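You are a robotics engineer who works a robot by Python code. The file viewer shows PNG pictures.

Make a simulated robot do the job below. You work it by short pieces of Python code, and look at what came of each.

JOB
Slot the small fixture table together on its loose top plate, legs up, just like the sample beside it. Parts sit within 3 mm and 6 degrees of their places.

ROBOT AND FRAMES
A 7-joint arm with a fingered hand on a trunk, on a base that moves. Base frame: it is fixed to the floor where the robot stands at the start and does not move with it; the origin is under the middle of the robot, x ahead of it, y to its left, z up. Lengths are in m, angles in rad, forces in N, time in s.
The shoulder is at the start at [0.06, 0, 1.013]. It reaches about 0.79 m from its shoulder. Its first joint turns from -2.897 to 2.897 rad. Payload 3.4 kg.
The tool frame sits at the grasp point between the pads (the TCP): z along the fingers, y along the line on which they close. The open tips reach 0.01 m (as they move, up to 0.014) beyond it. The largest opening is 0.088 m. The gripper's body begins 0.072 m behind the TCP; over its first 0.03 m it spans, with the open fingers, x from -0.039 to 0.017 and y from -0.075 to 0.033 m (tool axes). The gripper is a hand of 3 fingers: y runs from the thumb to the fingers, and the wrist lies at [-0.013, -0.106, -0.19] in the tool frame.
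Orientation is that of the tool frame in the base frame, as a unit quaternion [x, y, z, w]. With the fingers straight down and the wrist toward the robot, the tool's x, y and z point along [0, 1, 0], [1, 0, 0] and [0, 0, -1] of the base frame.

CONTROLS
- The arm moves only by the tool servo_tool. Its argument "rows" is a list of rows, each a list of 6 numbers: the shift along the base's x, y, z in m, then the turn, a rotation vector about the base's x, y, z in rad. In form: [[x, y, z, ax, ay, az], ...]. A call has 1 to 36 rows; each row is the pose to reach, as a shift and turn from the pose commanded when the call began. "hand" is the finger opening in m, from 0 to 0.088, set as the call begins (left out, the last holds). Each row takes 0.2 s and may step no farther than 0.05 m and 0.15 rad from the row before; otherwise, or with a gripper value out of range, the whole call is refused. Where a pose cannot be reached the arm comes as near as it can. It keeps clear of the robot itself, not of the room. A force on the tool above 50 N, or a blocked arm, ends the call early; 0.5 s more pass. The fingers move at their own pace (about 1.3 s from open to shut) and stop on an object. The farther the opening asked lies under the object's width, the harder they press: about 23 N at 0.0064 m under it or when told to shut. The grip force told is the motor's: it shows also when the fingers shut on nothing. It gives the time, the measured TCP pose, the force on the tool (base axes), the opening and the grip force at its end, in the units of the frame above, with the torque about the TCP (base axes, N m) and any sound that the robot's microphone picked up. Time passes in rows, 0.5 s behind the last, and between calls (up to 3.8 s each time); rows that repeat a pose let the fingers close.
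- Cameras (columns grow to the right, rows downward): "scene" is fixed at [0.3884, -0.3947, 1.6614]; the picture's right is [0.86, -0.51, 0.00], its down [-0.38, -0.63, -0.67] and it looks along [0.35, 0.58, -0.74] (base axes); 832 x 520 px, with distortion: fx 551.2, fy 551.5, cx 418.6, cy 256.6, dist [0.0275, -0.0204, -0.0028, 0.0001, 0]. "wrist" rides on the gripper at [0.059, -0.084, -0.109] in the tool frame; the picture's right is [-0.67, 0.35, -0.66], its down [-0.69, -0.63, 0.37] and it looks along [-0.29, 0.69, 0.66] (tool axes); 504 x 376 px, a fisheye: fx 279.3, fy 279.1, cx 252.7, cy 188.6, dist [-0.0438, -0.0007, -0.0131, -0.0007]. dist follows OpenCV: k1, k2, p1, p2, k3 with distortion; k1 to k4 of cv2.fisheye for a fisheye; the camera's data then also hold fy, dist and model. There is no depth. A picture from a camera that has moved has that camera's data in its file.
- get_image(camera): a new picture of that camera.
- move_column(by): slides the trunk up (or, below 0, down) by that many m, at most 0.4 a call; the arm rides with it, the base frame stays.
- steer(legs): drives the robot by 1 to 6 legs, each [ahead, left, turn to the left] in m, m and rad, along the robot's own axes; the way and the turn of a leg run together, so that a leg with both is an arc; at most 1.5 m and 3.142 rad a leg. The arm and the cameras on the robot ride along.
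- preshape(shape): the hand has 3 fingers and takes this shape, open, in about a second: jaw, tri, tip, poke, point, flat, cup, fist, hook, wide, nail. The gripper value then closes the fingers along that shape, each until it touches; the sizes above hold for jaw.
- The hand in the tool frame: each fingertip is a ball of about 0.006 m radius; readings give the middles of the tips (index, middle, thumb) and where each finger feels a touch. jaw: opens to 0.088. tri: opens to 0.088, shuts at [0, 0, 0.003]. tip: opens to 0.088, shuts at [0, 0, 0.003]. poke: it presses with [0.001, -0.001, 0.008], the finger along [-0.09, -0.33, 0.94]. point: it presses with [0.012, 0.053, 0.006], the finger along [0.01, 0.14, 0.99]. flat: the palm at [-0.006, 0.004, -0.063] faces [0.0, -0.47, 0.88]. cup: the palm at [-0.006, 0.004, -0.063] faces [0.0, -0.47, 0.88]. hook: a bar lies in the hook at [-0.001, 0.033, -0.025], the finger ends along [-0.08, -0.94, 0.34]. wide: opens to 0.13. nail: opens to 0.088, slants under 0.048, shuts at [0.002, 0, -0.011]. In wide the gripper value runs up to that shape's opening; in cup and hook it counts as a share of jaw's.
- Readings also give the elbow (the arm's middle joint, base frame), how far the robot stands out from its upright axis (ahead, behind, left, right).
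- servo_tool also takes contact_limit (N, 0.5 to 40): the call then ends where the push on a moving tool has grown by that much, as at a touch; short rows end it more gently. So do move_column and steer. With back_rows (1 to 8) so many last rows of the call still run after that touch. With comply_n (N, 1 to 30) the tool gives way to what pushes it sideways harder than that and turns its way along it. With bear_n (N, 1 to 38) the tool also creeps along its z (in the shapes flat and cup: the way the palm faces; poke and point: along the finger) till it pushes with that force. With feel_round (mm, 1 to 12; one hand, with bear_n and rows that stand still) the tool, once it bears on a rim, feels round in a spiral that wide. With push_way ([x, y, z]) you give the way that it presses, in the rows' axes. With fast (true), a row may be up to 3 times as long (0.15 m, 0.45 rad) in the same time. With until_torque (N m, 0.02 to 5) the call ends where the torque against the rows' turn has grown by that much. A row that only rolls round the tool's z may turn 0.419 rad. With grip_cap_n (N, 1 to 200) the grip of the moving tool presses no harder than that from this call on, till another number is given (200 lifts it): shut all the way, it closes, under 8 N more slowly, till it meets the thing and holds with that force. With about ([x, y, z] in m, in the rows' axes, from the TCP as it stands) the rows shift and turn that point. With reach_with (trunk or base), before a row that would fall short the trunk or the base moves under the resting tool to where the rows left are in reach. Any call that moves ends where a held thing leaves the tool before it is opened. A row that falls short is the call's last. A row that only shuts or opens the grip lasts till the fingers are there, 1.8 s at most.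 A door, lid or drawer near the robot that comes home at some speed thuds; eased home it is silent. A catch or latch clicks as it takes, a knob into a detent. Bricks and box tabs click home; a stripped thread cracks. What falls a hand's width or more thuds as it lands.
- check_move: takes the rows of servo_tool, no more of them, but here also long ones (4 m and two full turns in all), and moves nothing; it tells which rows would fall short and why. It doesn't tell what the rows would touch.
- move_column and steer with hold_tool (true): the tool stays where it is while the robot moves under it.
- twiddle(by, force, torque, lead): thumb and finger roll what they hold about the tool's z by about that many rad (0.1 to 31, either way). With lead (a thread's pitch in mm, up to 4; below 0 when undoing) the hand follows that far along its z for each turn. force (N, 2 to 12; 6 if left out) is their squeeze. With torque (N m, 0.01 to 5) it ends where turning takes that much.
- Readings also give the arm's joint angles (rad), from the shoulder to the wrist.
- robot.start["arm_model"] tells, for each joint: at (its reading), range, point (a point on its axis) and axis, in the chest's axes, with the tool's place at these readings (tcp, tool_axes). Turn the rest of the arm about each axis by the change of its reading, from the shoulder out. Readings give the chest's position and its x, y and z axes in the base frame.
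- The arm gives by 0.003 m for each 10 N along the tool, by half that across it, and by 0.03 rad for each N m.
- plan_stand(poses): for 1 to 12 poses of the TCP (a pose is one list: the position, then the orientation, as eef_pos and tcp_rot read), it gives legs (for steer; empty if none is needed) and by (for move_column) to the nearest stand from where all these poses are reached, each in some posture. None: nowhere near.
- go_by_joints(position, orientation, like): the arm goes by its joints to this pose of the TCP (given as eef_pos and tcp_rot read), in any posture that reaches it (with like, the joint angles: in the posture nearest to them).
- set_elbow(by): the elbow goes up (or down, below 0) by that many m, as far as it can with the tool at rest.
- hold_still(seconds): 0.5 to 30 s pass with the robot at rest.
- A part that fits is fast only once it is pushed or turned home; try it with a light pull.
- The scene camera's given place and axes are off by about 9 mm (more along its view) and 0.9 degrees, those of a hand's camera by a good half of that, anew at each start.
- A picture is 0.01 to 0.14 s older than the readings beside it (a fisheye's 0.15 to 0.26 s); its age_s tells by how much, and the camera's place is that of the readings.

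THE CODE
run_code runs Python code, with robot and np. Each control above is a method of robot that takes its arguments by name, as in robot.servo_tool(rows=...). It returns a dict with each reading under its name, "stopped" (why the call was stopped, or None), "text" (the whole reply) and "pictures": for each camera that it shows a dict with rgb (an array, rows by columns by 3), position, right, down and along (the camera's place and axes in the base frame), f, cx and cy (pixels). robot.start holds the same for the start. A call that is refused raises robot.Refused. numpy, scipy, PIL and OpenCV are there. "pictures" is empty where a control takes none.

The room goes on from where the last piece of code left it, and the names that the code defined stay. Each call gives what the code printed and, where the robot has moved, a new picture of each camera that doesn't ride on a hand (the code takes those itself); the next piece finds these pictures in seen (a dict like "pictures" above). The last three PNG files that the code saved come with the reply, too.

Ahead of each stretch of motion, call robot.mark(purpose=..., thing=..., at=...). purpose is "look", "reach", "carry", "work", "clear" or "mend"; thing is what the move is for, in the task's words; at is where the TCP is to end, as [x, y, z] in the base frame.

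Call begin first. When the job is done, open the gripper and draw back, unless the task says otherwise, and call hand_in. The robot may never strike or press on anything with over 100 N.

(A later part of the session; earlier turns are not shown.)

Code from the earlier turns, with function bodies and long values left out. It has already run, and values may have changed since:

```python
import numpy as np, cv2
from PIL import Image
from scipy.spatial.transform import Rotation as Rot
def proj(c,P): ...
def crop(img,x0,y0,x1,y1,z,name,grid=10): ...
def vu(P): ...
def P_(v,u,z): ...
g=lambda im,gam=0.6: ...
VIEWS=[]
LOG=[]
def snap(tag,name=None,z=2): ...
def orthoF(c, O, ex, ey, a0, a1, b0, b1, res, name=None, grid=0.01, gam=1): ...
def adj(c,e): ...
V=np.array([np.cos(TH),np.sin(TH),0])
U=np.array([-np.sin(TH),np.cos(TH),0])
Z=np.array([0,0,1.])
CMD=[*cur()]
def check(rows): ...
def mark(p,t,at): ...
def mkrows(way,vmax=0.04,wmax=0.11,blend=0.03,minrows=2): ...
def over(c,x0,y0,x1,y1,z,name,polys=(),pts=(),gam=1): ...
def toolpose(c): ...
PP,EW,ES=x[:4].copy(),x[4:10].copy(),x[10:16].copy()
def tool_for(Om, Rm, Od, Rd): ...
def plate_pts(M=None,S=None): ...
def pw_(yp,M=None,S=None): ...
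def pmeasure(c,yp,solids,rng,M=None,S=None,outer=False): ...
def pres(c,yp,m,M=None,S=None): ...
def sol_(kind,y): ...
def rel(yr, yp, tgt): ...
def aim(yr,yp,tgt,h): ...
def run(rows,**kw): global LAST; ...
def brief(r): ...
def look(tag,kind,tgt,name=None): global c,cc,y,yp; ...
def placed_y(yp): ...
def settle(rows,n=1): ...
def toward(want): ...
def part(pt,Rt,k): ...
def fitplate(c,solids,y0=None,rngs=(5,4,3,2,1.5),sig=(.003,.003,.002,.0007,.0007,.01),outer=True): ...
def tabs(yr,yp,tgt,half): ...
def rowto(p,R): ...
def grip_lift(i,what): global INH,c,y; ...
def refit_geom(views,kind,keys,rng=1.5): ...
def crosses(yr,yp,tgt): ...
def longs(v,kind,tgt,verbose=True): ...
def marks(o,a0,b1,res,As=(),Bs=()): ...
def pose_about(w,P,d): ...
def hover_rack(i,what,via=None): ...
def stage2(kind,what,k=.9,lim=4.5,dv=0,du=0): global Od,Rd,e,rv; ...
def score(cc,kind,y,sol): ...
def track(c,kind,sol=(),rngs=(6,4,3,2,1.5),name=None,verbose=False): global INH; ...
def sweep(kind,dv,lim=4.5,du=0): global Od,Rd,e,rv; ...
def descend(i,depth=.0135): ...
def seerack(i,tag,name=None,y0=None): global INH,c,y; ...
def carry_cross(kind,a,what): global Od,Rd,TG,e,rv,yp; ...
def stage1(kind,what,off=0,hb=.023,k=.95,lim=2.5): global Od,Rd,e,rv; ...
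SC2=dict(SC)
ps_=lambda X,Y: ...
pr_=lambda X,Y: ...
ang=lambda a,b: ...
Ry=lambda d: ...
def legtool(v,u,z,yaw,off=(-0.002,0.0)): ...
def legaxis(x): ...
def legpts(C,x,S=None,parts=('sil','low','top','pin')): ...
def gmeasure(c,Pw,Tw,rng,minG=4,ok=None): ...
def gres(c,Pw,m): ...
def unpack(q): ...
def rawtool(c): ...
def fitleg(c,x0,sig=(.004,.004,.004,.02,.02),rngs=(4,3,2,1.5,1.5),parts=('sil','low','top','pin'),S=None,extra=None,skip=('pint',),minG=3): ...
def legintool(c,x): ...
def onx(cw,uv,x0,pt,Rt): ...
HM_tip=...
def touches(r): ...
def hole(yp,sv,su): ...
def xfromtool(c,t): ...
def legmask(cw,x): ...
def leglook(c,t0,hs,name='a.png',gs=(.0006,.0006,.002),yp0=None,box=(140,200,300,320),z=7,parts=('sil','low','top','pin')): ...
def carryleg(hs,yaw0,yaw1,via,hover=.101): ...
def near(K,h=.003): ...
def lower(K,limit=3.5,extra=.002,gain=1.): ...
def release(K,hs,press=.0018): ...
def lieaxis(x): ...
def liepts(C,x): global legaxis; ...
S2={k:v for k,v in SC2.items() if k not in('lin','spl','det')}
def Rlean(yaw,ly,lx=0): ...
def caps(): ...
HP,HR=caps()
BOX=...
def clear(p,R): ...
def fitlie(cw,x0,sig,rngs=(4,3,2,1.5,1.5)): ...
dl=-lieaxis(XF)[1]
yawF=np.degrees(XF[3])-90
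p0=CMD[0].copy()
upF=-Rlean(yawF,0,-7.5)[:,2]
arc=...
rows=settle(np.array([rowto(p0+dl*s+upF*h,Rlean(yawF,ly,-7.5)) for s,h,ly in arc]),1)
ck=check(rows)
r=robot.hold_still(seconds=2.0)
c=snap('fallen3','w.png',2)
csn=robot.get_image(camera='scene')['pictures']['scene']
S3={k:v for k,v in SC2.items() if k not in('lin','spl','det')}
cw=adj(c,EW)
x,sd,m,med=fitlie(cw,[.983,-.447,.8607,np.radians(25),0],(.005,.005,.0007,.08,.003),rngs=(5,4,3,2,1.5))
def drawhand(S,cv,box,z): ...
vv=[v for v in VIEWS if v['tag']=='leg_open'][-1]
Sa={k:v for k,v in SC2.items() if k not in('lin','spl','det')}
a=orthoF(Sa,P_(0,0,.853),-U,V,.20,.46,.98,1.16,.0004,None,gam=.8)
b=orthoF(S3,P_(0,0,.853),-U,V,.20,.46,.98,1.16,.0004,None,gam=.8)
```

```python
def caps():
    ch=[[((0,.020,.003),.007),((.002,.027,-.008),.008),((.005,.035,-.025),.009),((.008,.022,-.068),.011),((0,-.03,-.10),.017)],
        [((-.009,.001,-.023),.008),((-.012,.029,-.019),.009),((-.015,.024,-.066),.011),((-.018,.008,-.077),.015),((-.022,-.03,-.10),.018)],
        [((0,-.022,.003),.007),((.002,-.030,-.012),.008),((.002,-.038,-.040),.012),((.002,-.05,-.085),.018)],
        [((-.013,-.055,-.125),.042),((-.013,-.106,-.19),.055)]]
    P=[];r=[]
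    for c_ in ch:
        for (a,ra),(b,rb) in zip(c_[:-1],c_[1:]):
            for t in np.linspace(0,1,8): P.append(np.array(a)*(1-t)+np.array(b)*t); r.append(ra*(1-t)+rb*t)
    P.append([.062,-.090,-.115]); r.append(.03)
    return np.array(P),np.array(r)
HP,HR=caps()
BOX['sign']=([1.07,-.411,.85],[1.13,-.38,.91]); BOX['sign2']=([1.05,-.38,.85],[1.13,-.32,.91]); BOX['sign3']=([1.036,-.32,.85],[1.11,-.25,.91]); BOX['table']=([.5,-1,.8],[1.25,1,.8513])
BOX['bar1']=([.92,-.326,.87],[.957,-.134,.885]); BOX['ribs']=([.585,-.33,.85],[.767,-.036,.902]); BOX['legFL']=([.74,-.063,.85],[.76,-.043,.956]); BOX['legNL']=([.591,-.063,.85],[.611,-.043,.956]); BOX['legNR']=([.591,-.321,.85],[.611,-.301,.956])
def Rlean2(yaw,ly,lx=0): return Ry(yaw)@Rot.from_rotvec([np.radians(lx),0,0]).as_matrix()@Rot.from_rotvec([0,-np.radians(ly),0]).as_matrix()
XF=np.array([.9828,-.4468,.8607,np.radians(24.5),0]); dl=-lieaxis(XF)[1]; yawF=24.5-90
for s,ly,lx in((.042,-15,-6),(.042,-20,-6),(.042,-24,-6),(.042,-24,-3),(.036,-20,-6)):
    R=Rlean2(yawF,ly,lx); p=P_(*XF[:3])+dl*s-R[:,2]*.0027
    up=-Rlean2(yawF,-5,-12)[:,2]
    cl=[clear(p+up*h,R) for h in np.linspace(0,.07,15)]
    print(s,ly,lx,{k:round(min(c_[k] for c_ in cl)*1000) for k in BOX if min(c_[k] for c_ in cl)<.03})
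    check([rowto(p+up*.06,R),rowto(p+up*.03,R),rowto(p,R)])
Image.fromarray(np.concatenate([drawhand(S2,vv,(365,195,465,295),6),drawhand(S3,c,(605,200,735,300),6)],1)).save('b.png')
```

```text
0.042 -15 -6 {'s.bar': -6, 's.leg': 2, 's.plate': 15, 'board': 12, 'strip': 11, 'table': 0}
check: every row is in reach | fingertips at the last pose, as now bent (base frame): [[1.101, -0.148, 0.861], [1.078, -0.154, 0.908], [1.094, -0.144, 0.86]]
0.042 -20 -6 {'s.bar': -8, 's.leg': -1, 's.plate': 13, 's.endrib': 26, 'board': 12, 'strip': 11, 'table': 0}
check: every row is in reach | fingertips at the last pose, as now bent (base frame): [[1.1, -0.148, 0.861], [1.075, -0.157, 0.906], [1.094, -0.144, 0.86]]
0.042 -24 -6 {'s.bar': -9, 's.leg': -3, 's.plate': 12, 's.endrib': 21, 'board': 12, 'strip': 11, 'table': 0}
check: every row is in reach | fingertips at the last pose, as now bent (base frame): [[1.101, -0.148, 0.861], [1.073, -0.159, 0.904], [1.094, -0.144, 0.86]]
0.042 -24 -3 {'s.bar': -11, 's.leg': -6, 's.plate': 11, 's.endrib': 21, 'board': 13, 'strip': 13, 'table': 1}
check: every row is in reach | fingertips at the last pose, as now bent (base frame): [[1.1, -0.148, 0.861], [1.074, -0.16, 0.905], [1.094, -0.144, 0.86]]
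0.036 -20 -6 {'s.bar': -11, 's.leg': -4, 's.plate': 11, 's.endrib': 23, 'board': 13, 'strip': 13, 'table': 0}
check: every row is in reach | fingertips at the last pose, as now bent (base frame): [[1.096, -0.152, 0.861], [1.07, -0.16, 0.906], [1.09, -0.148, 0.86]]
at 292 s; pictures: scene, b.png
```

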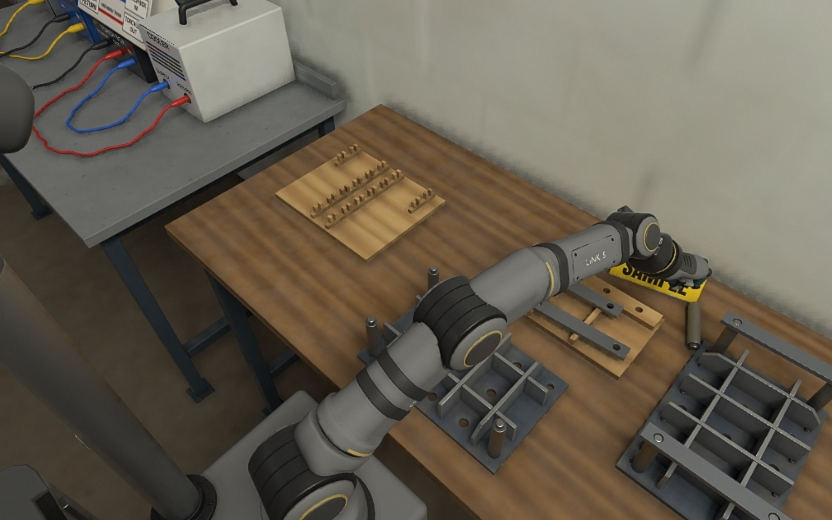

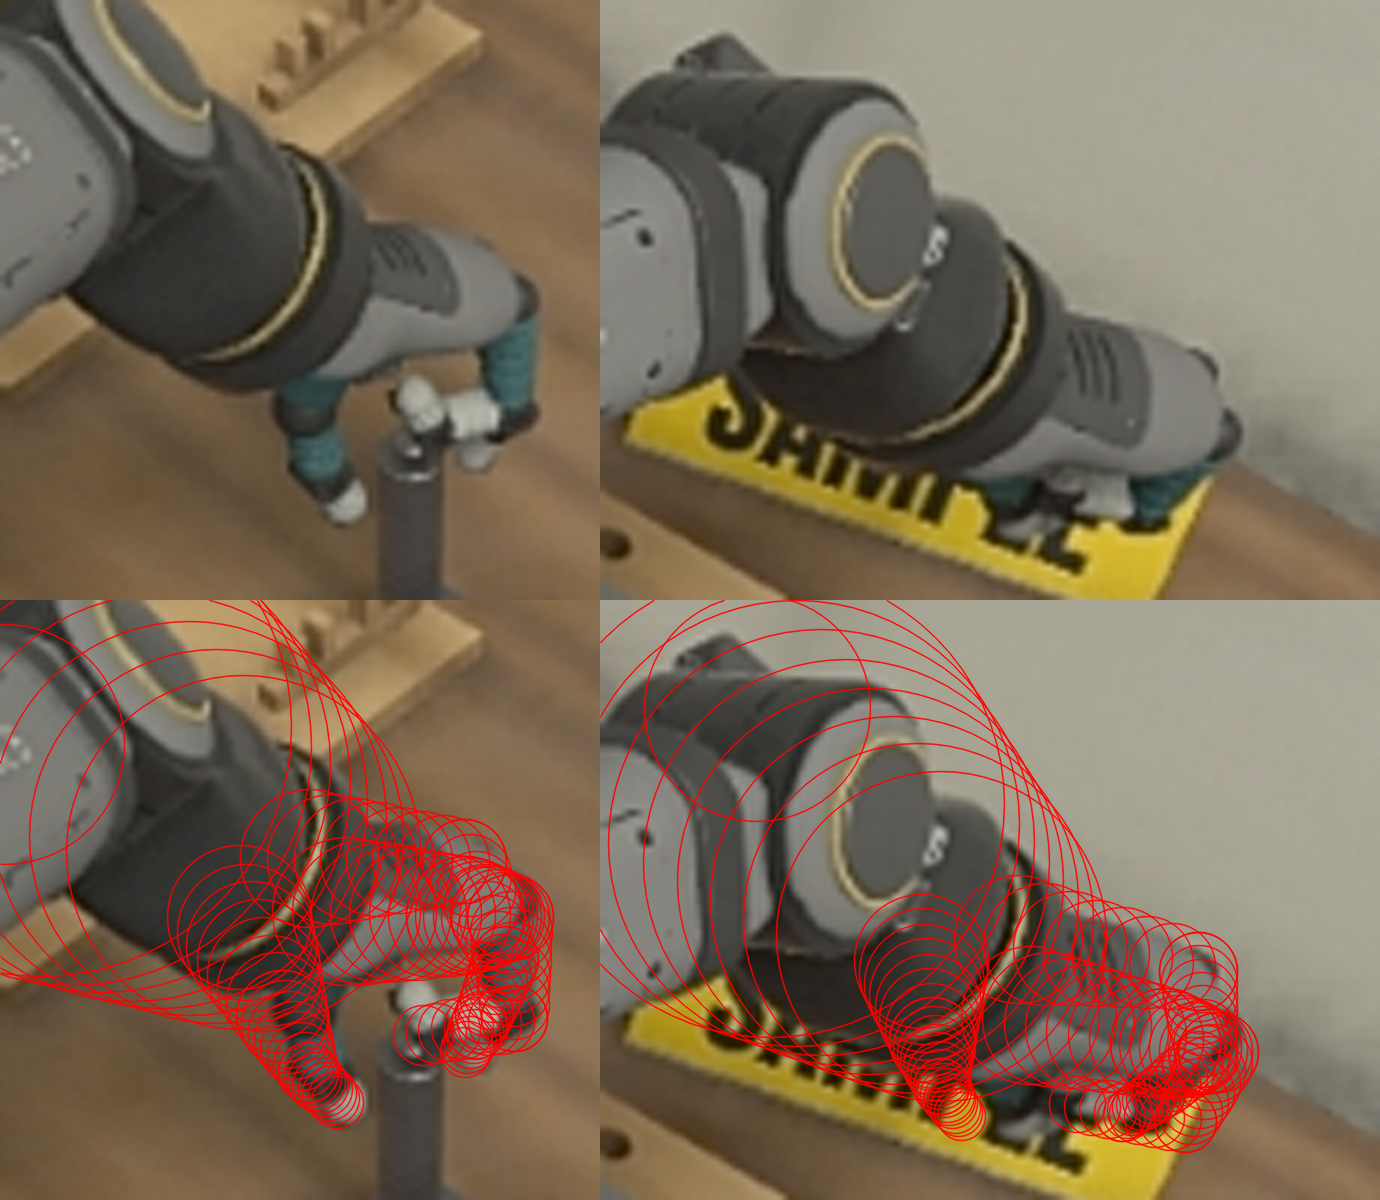

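```python
for s,ly,lx in((.0445,0,-8),(.0445,-4,-8),(.0445,-7,-8),(.0445,-7,-11),(.0445,-10,-11),(.048,-7,-9)):
    R=Rlean2(yawF,ly,lx); p=P_(*XF[:3])+dl*s-R[:,2]*.0027
    up=-Rlean2(yawF,0,-22)[:,2]
    cl=[clear(p+up*h,R) for h in np.linspace(0,.06,13)]
    print(s,ly,lx,{k:round(min(c_[k] for c_ in cl)*1000) for k in BOX if min(c_[k] for c_ in cl)<.03},'at pinch',round(cl[0]['s.bar']*1000))
    check([rowto(p+up*.05,R),rowto(p+up*.025,R),rowto(p,R)])
orthoF(S2,P_(0,0,.853),-U,V,-.35,.25,.50,1.2,.0006,'a.png',grid=.02,gam=.8)
```

```text
0.0445 0 -8 {'s.bar': 11, 's.leg': 20, 's.plate': 19, 'board': 13, 'strip': 11, 'table': -1, 'sign2': 28, 'sign3': 25} at pinch 12
check: would fall short: row 1, 2, 3 (row 1: the arm is stretched; short by 0.02 m and 0.157 rad; no clear posture reaches the last pose from here; it does with the base 0.1 m ahead and 0.0 to the left; it does with the tool turned by [-0.052, -0.524, 0.052] rad about the base axes; with reach_with the robot looks for a place from which the rows are in reach) | fingertips at the last pose, as now bent (base frame): [[1.102, -0.146, 0.86], [1.088, -0.142, 0.911], [1.096, -0.142, 0.86]]
0.0445 -4 -8 {'s.bar': 7, 's.leg': 15, 's.plate': 19, 'board': 12, 'strip': 10, 'table': -1, 'sign3': 29} at pinch 9
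check: would fall short: row 1, 2, 3 (row 1: the arm is stretched; short by 0.014 m and 0.087 rad; no clear posture reaches the last pose from here; it does with the base 0.1 m ahead and 0.0 to the left; it does with the tool turned by [0.332, -0.401, 0.07] rad about the base axes; with reach_with the robot looks for a place from which the rows are in reach) | fingertips at the last pose, as now bent (base frame): [[1.102, -0.146, 0.861], [1.086, -0.144, 0.911], [1.096, -0.142, 0.86]]
0.0445 -7 -8 {'s.bar': 5, 's.leg': 12, 's.plate': 19, 'board': 12, 'strip': 10, 'table': -1} at pinch 7
check: would fall short: row 1, 2, 3 (row 1: the arm is stretched; short by 0.007 m and 0.035 rad; no clear posture reaches the last pose from here; it does with the base 0.1 m ahead and 0.0 to the left; it does with the tool turned by [0.332, -0.401, 0.07] rad about the base axes; with reach_with the robot looks for a place from which the rows are in reach) | fingertips at the last pose, as now bent (base frame): [[1.102, -0.146, 0.861], [1.084, -0.146, 0.91], [1.096, -0.142, 0.86]]
0.0445 -7 -11 {'s.bar': 7, 's.leg': 14, 's.plate': 20, 'board': 11, 'strip': 8, 'table': -2, 'sign3': 28} at pinch 9
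check: would fall short: row 2, 3 (row 2: the arm is stretched; short by 0.017 m and 0.0 rad; no clear posture reaches the last pose from here; it does with the base 0.1 m ahead and 0.0 to the left; it does with the tool turned by [0.332, -0.401, 0.105] rad about the base axes; with reach_with the robot looks for a place from which the rows are in reach) | fingertips at the last pose, as now bent (base frame): [[1.102, -0.146, 0.861], [1.082, -0.144, 0.909], [1.096, -0.142, 0.86]]
0.0445 -10 -11 {'s.bar': 5, 's.leg': 12, 's.plate': 19, 'board': 11, 'strip': 8, 'table': -2} at pinch 9
check: every row is in reach | fingertips at the last pose, as now bent (base frame): [[1.102, -0.146, 0.861], [1.08, -0.146, 0.909], [1.096, -0.142, 0.86]]
0.048 -7 -9 {'s.bar': 8, 's.leg': 16, 's.plate': 22, 'board': 13, 'strip': 10, 'table': -1} at pinch 10
check: would fall short: row 1, 2, 3 (row 1: the arm is stretched; short by 0.008 m and 0.035 rad; no clear posture reaches the last pose from here; it does with the base 0.1 m ahead and 0.0 to the left; it does with the tool turned by [0.332, -0.401, 0.087] rad about the base axes; with reach_with the robot looks for a place from which the rows are in reach) | fingertips at the last pose, as now bent (base frame): [[1.105, -0.144, 0.861], [1.086, -0.143, 0.91], [1.099, -0.14, 0.86]]
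at 292 s; pictures: scene, a.png
```

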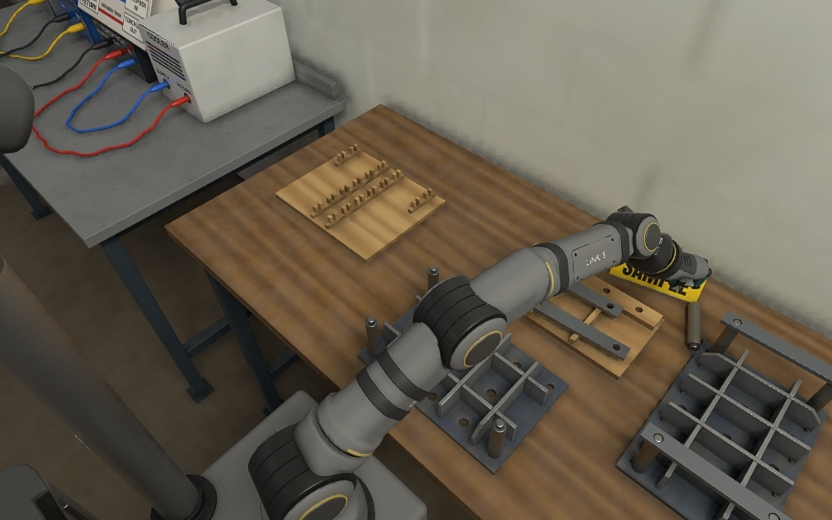

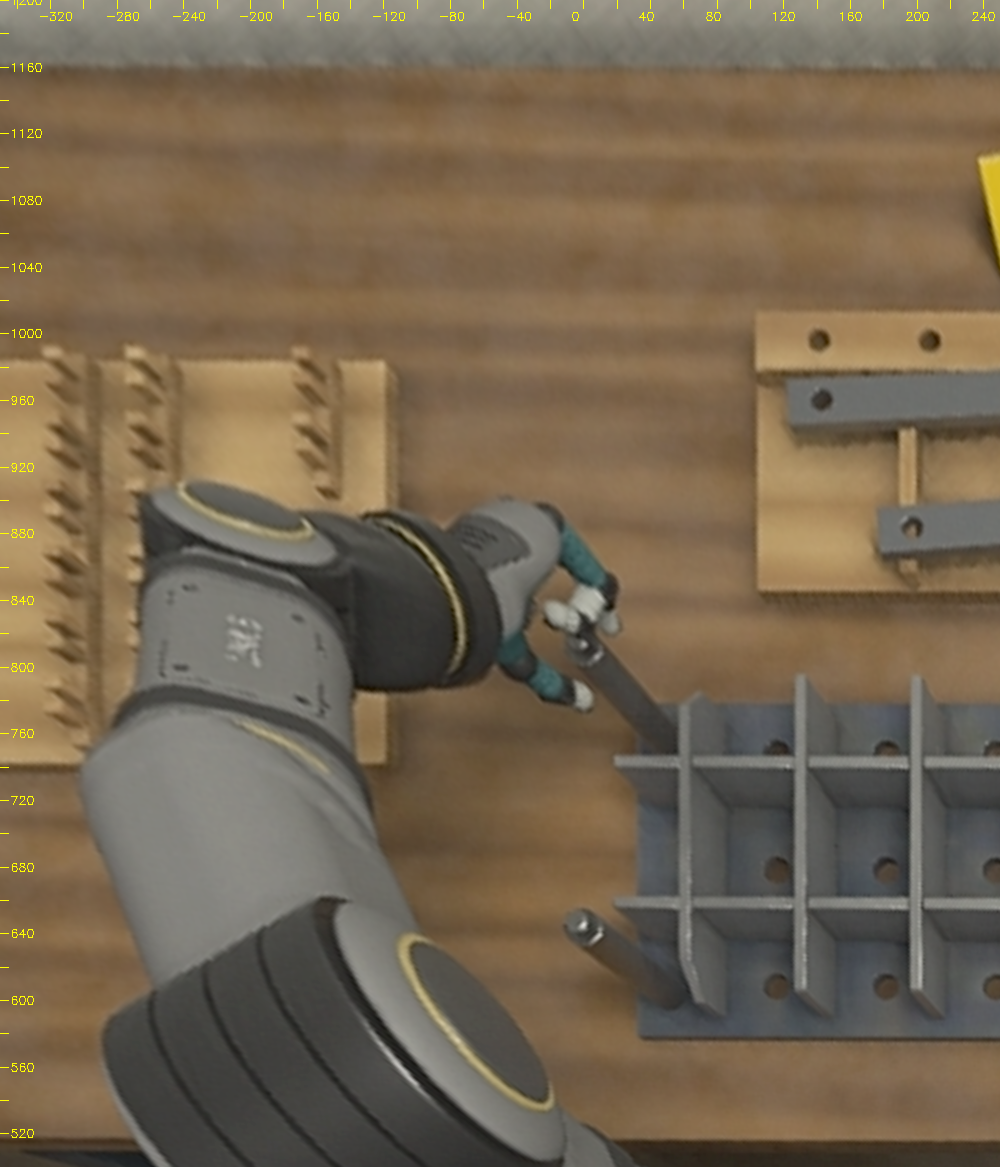

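```python
BOX['ribrack']=([.74,.118,.85],[.98,.5,.861]); BOX['posts']=([.89,.145,.85],[.97,.16,.885]); BOX['posts2']=([.74,.24,.85],[.97,.31,.885])
for s,ly,lx,dy in((.045,-9,-9,3),(.045,-10,-9,4),(.045,-12,-9,4),(.046,-12,-10,3)):
    R=Rlean2(yawF+dy,ly,lx); p=P_(*XF[:3])+dl*s-R[:,2]*.0027
    cl=[clear(p+Z*h+(U*.55-V*.1)*max(0,h-.008),R) for h in np.linspace(0,.06,13)]
    print(s,ly,lx,dy,{k:round(min(c_[k] for c_ in cl)*1000) for k in BOX if min(c_[k] for c_ in cl)<.03},'at pinch',round(cl[0]['s.bar']*1000))
    ck=robot.check_move(rows=np.array([rowto(p+Z*.05+U*.023-V*.004,R),rowto(p+Z*.02+U*.007,R),rowto(p,R)]+[rowto(p+V*k,R) for k in(.004,.008,.012,.016,.02)]).tolist()); print(ck['text'][:110])
```

```text
0.045 -9 -9 3 {'s.bar': 2, 's.leg': 11, 's.plate': 20, 'board': 11, 'strip': 9, 'table': -1} at pinch 7
would fall short: row 2, 3, 4, 5, 6, 7, 8 (row 2: the arm is stretched; short by 0.012 m and 0.0 rad; no clear
0.045 -10 -9 4 {'s.bar': 2, 's.leg': 10, 's.plate': 20, 'board': 11, 'strip': 9, 'table': -1} at pinch 6
would fall short: row 4, 5, 6, 7, 8 (row 4: the arm is stretched; short by 0.003 m and 0.0 rad; no clear postu
0.045 -12 -9 4 {'s.bar': 0, 's.leg': 8, 's.plate': 19, 'board': 11, 'strip': 9, 'table': -1} at pinch 6
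would fall short: row 6, 7, 8 (row 6: the arm is stretched; short by 0.006 m and 0.0 rad; no clear posture rea
0.046 -12 -10 3 {'s.bar': 2, 's.leg': 10, 's.plate': 19, 'board': 11, 'strip': 8, 'table': -2} at pinch 7
would fall short: row 6, 7, 8 (row 6: the arm is stretched; short by 0.007 m and 0.0 rad; no clear posture rea
at 292 s; pictures: scene
```

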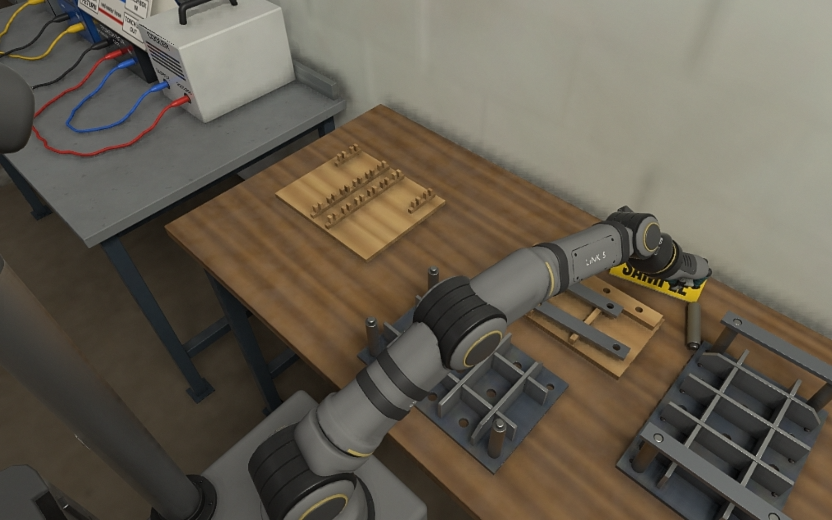

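```python
BOX['s.bar']=([.973,-.65,.946],[.999,-.462,.956])
RF=Rlean2(yawF+3,-12,-9); PF=P_(*XF[:3])+dl*.0455-RF[:,2]*.0027
mark('mend','fallen leg',PF)
way=[(PF+Z*.06+U*.03-V*.008,RF),(PF+Z*.035+U*.017-V*.002,RF)]
rows=settle(mkrows(way,vmax=.02,blend=.01),3); print(len(rows))
cl=[clear(CMD[0]+q[:3],Rot.from_rotvec(q[3:]).as_matrix()@CMD[1]) for q in rows]; print({k:round(min(c_[k] for c_ in cl)*1000) for k in BOX if min(c_[k] for c_ in cl)<.03})
ck=check(rows)
if 'every row is in reach' in ck['text']:
    r=run(rows,hand=.026,contact_limit=5); print(r['fingertips'])
    c=snap('fall2_hover','w.png',2); cw=adj(c,EW)
    over(cw,130,150,330,330,5,'a.png',pts=[liepts(cw['position'],XF)[0]],gam=.7)
    cs4=robot.get_image(camera='scene')['pictures']['scene']; crop(g(cs4['rgb'],.8),630,240,770,370,8,'b.png')
```

```text
8
{'s.bar': 15, 's.leg': 25, 'board': 27, 'strip': 19}
check: every row is in reach | fingertips at the last pose, as now bent (base frame): [[1.097, -0.13, 0.896], [1.075, -0.133, 0.944], [1.091, -0.126, 0.895]]
t 294.9 stop:  | vuz [ 1.0219 -0.4117  0.8973] cmd [ 1.0215 -0.4108  0.8983] F [ 0.1 -0.1  0.2] mean T [ 0.03 -0.02  0.01] open 0.0272 grip 0.2 q [0.22, 1.18, -0.045, 0.562, -0.616, 0.799, 1.243]
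[[0.0001, 0.0189, 0.0032], [-0.0071, -0.0024, -0.0408], [0.0005, -0.019, 0.0015]]
at 295 s; pictures: scene, w.png, a.png, b.png
```

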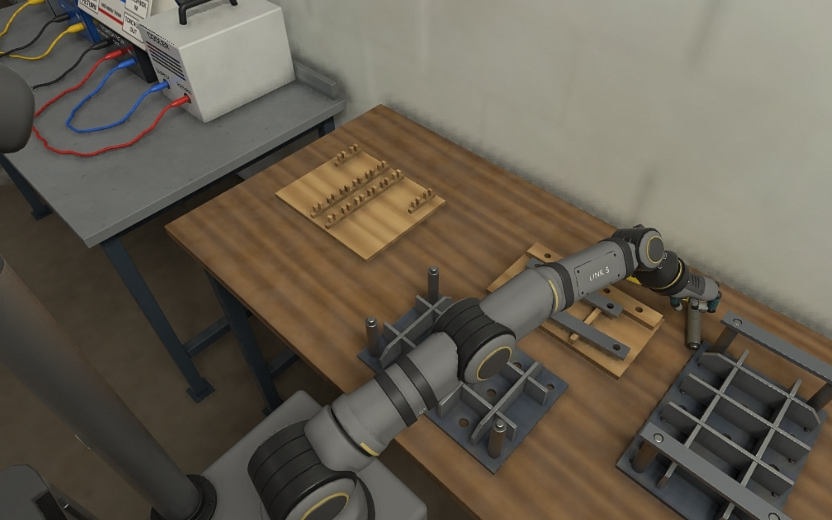

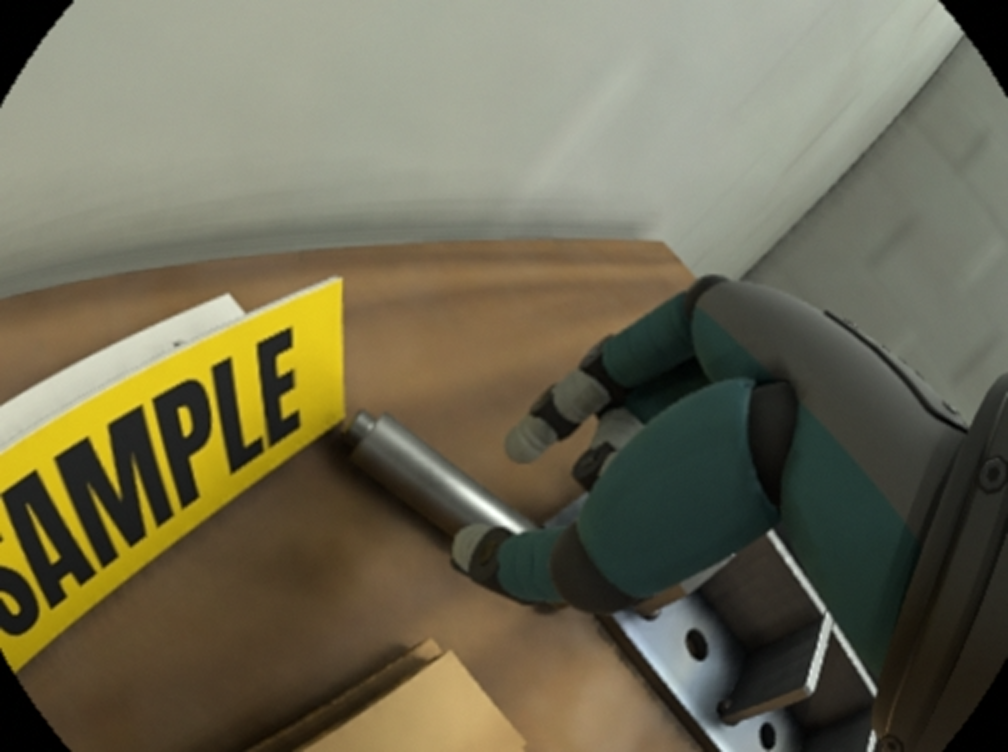

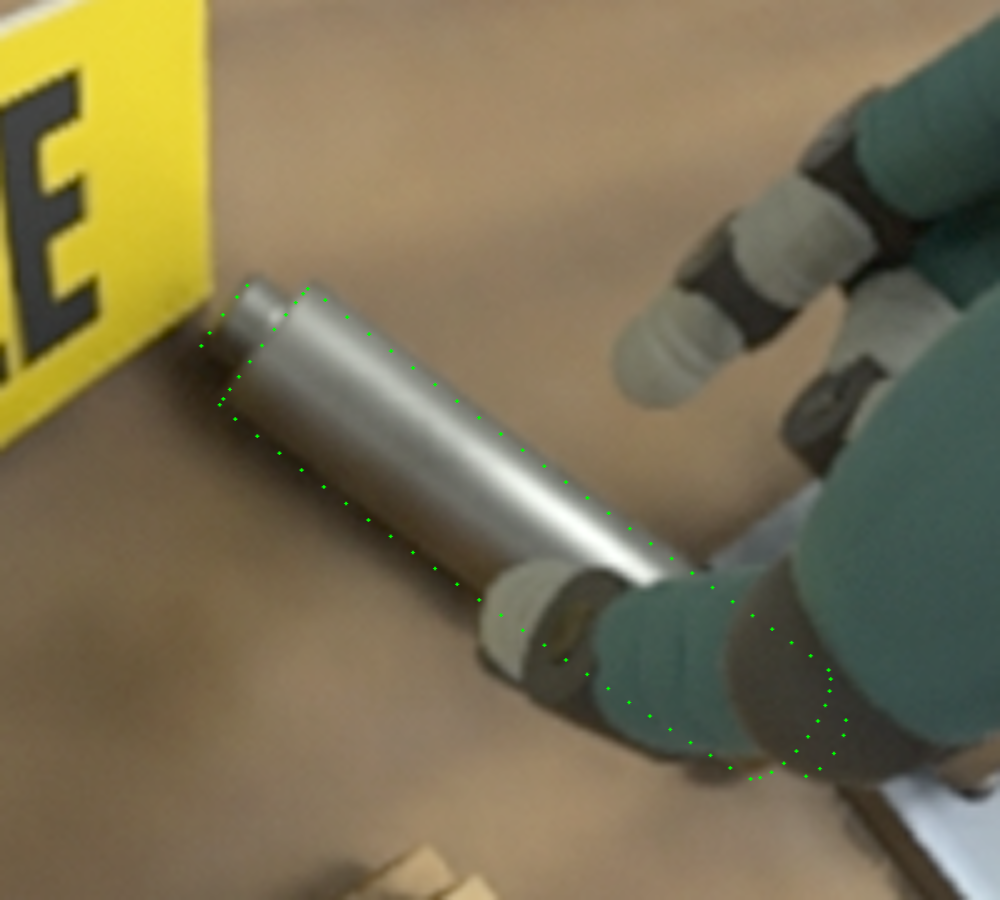

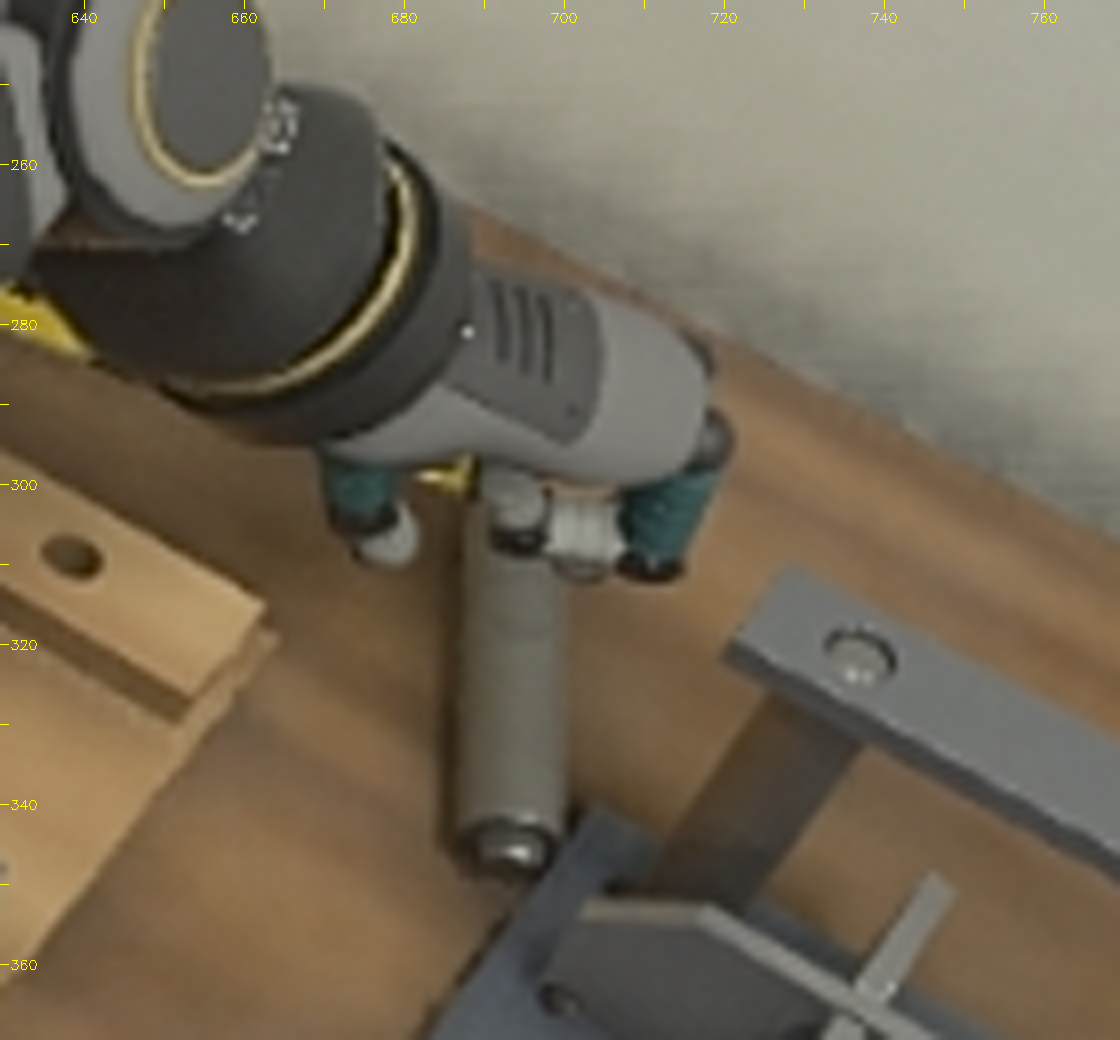

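```python
cw['mask']=[[(224,272),(230,260),(250,260),(285,260),(290,240),(330,200),(330,320),(260,305),(224,285)]]
x,sd,m,med=fitlie(cw,XF+[.0003,-.001,0,0,0],(.002,.002,.0005,.02,.002),rngs=(2,1.5,1.5)); print(np.round(x,4),np.degrees(x[3]),len(m['idx']),round(med,2))
over(cw,160,190,280,290,8,'a.png',pts=[liepts(cw['position'],x)[0]],gam=.7)
XF=x.copy(); XF[4]=0; dl=-lieaxis(XF)[1]
PF=P_(*XF[:3])+dl*.045-RF[:,2]*.0027; pt,Rt=toolpose(c); dP=CMD[0]-pt; print(vu(PF),vu(dP))
tg=PF+dP; nL=np.cross(Z,dl)
rows=np.array([rowto(tg+Z*h+nL*o,RF) for h,o in((.031,.014),(.024,.010),(.017,.0065),(.011,.0035),(.006,.0012),(.003,0),(.001,0),(0,0),(0,0))])
cl=[clear(pt+q[:3],RF) for q in rows]; print({k:round(min(c_[k] for c_ in cl)*1000) for k in BOX if min(c_[k] for c_ in cl)<.03})
ck=check(rows)
```

```text
[ 0.9834 -0.4475  0.861   0.4202  0.0005] 24.073485351694025 43 0.17
[ 1.0238 -0.429   0.8636] [ 0.0005  0.0009 -0.0001]
{'s.bar': 2, 's.leg': 8, 's.plate': 19, 'board': 12, 'strip': 10, 'table': -1}
check: every row is in reach | fingertips at the last pose, as now bent (base frame): [[1.114, -0.158, 0.863], [1.083, -0.148, 0.9], [1.088, -0.13, 0.858]]
at 295 s; pictures: scene, a.png
```

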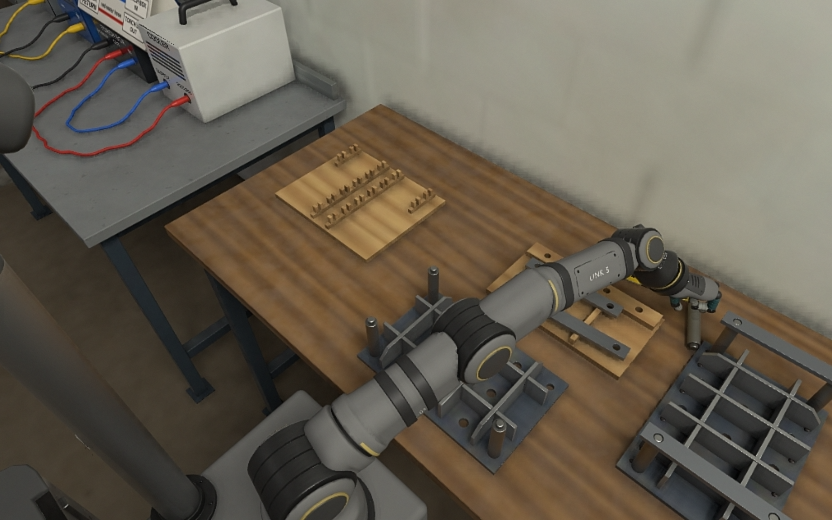

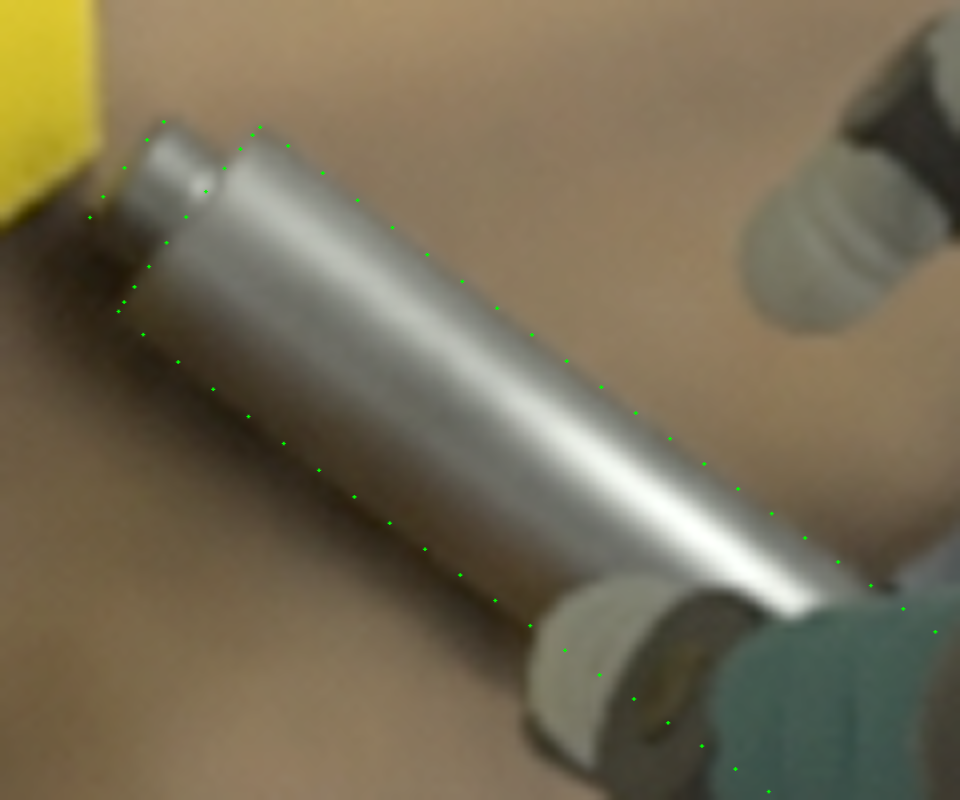

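```python
r=run(rows,contact_limit=4); print(r['fingertips'])
c=snap('fall2_at','w.png',2); cw=adj(c,EW)
cw['mask']=[[(224,272),(230,260),(250,260),(285,260),(286,246),(280,235),(290,222),(330,200),(330,320),(260,305),(224,285)]]
x,sd,m,med=fitlie(cw,XF,(.002,.002,.001,.02,.002),rngs=(3,2,1.5,1.5)); print(np.round(x,4),np.degrees(x[3]),len(m['idx']),round(med,2))
def lieintool(c,x):
    pt,Rt=toolpose(c); o=Rt.T@(P_(*x[:3])-pt); d=Rt.T@-lieaxis(x)[1]; p=np.array([0,0,.0027]); s=(p-o)@d; q=o+d*s-p
    return 'pinch at s=%.1f mm; axis - pinch (tool) '%(s*1000),np.round(q*1000,1),'dir',np.round(d,3)
print(*lieintool(c,x))
over(cw,170,160,340,330,6,'a.png',pts=[liepts(cw['position'],x)[0]],gam=.7)
```

```text
t 297.4 stop:  | vuz [ 1.0241 -0.4281  0.8625] cmd [ 1.0243 -0.4281  0.8635] F [0.6 0.4 0.4]  T [0.03 0.   0.01] open 0.0272 grip 0.1 q [0.25, 1.312, -0.042, 0.428, -0.604, 0.784, 1.216]
[[0.0001, 0.0189, 0.0032], [-0.0071, -0.0024, -0.0408], [0.0005, -0.019, 0.0015]]
[ 0.9833 -0.4472  0.8608  0.4105  0.0001] 23.520996746496547 42 0.15
pinch at s=45.9 mm; axis - pinch (tool)  [ 0.1 -0.8 -0. ] dir [0.974 0.067 0.218]
at 297 s; pictures: scene, w.png, a.png
```

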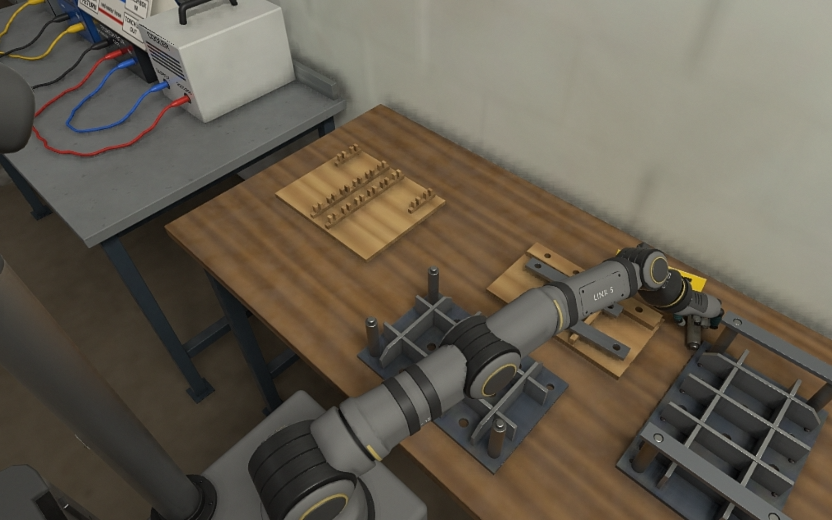

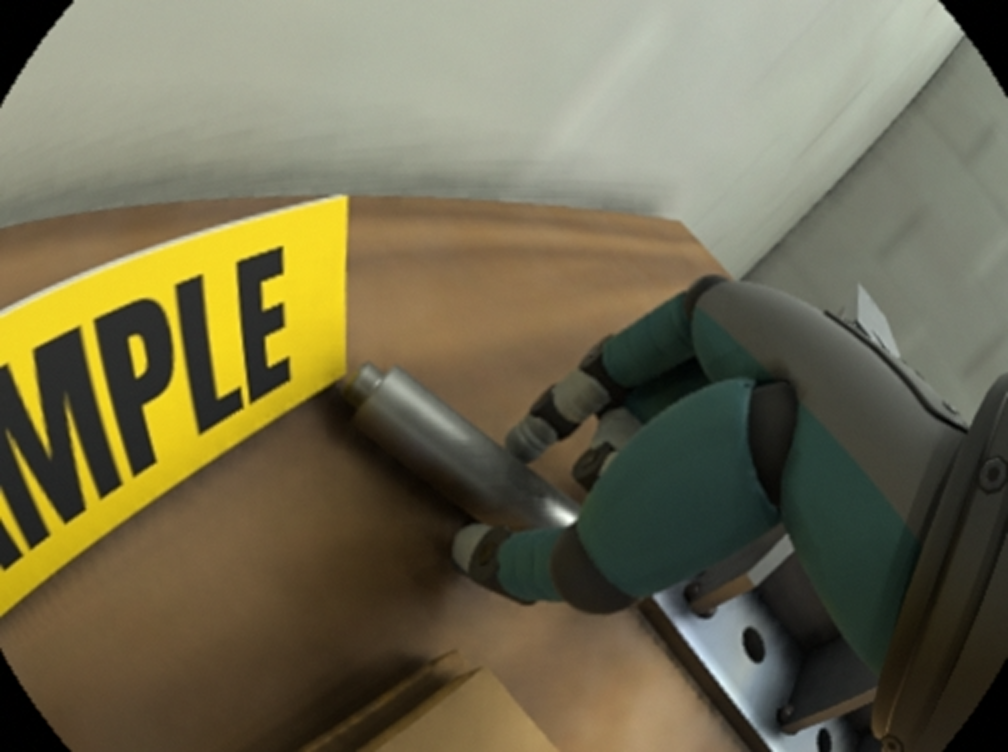

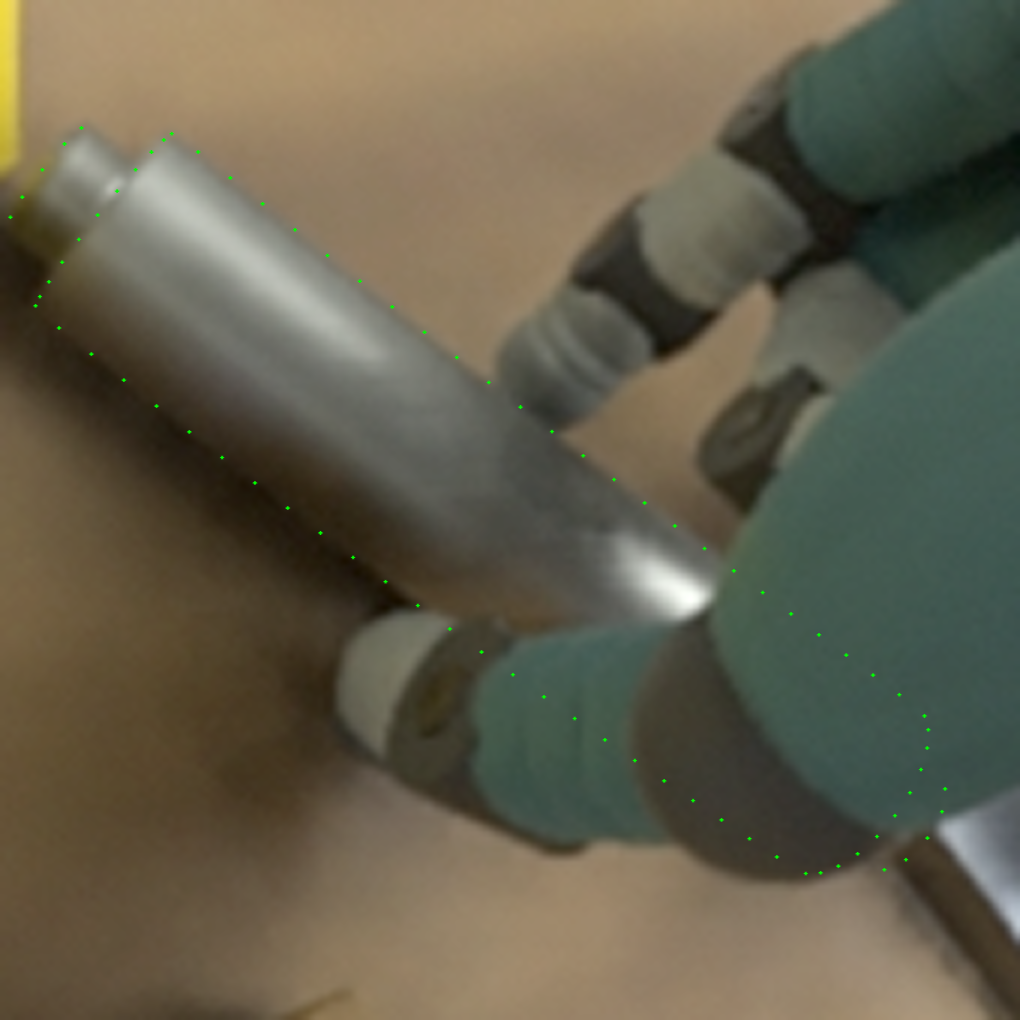

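```python
d=-dl*.001-Z*.0011+nL*.0004
r=run([[*d,0,0,0]])
r=run([[0]*6]*2,hand=0,grip_cap_n=10); print(r['fingertips'])
c=snap('fall2_grip','w.png',2); cw=adj(c,EW); cw['mask']=HM_tip
x,sd,m,med=fitlie(cw,x,(.002,.002,.001,.05,.005),rngs=(3,2,1.5,1.5)); print(np.round(x,4),np.degrees(x[3]),len(m['idx']),round(med,2)); print(*lieintool(c,x)); XG=x.copy()
over(cw,170,160,340,330,6,'a.png',pts=[liepts(cw['position'],x)[0]],gam=.7)
```

```text
t 298.2 stop:  | vuz [ 1.0241 -0.4279  0.8633] cmd [ 1.0232 -0.4281  0.8624] F [ 0.6 -0.1  3. ]  T [0.03 0.02 0.01] open 0.0267 grip 0.0 q [0.248, 1.29, -0.049, 0.471, -0.609, 0.766, 1.232]
  * touch: [-, -, [-0.0037, -0.0199, 0.009]]
t 299.8 stop:  | vuz [ 1.0245 -0.4284  0.8628] cmd [ 1.0232 -0.4281  0.8624] F [-0.4  0.5  1.3] mean T [-0.03 -0.02 -0.04] open 0.0179 grip 4.1 q [0.25, 1.299, -0.045, 0.457, -0.607, 0.771, 1.227]
  * touch: [[0.0009, 0.01, 0.0025], -, [-0.0002, -0.0097, 0.0039]]
[[-0.0001, 0.0138, 0.0032], [-0.0069, -0.0031, -0.0462], [0.0019, -0.0149, 0.0019]]
[ 0.9822 -0.447   0.8603  0.3907 -0.001 ] 22.387037250167964 42 0.2
pinch at s=45.4 mm; axis - pinch (tool)  [ 0.   1.7 -0.8] dir [0.971 0.086 0.223]
at 300 s; pictures: scene, w.png, a.png
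```

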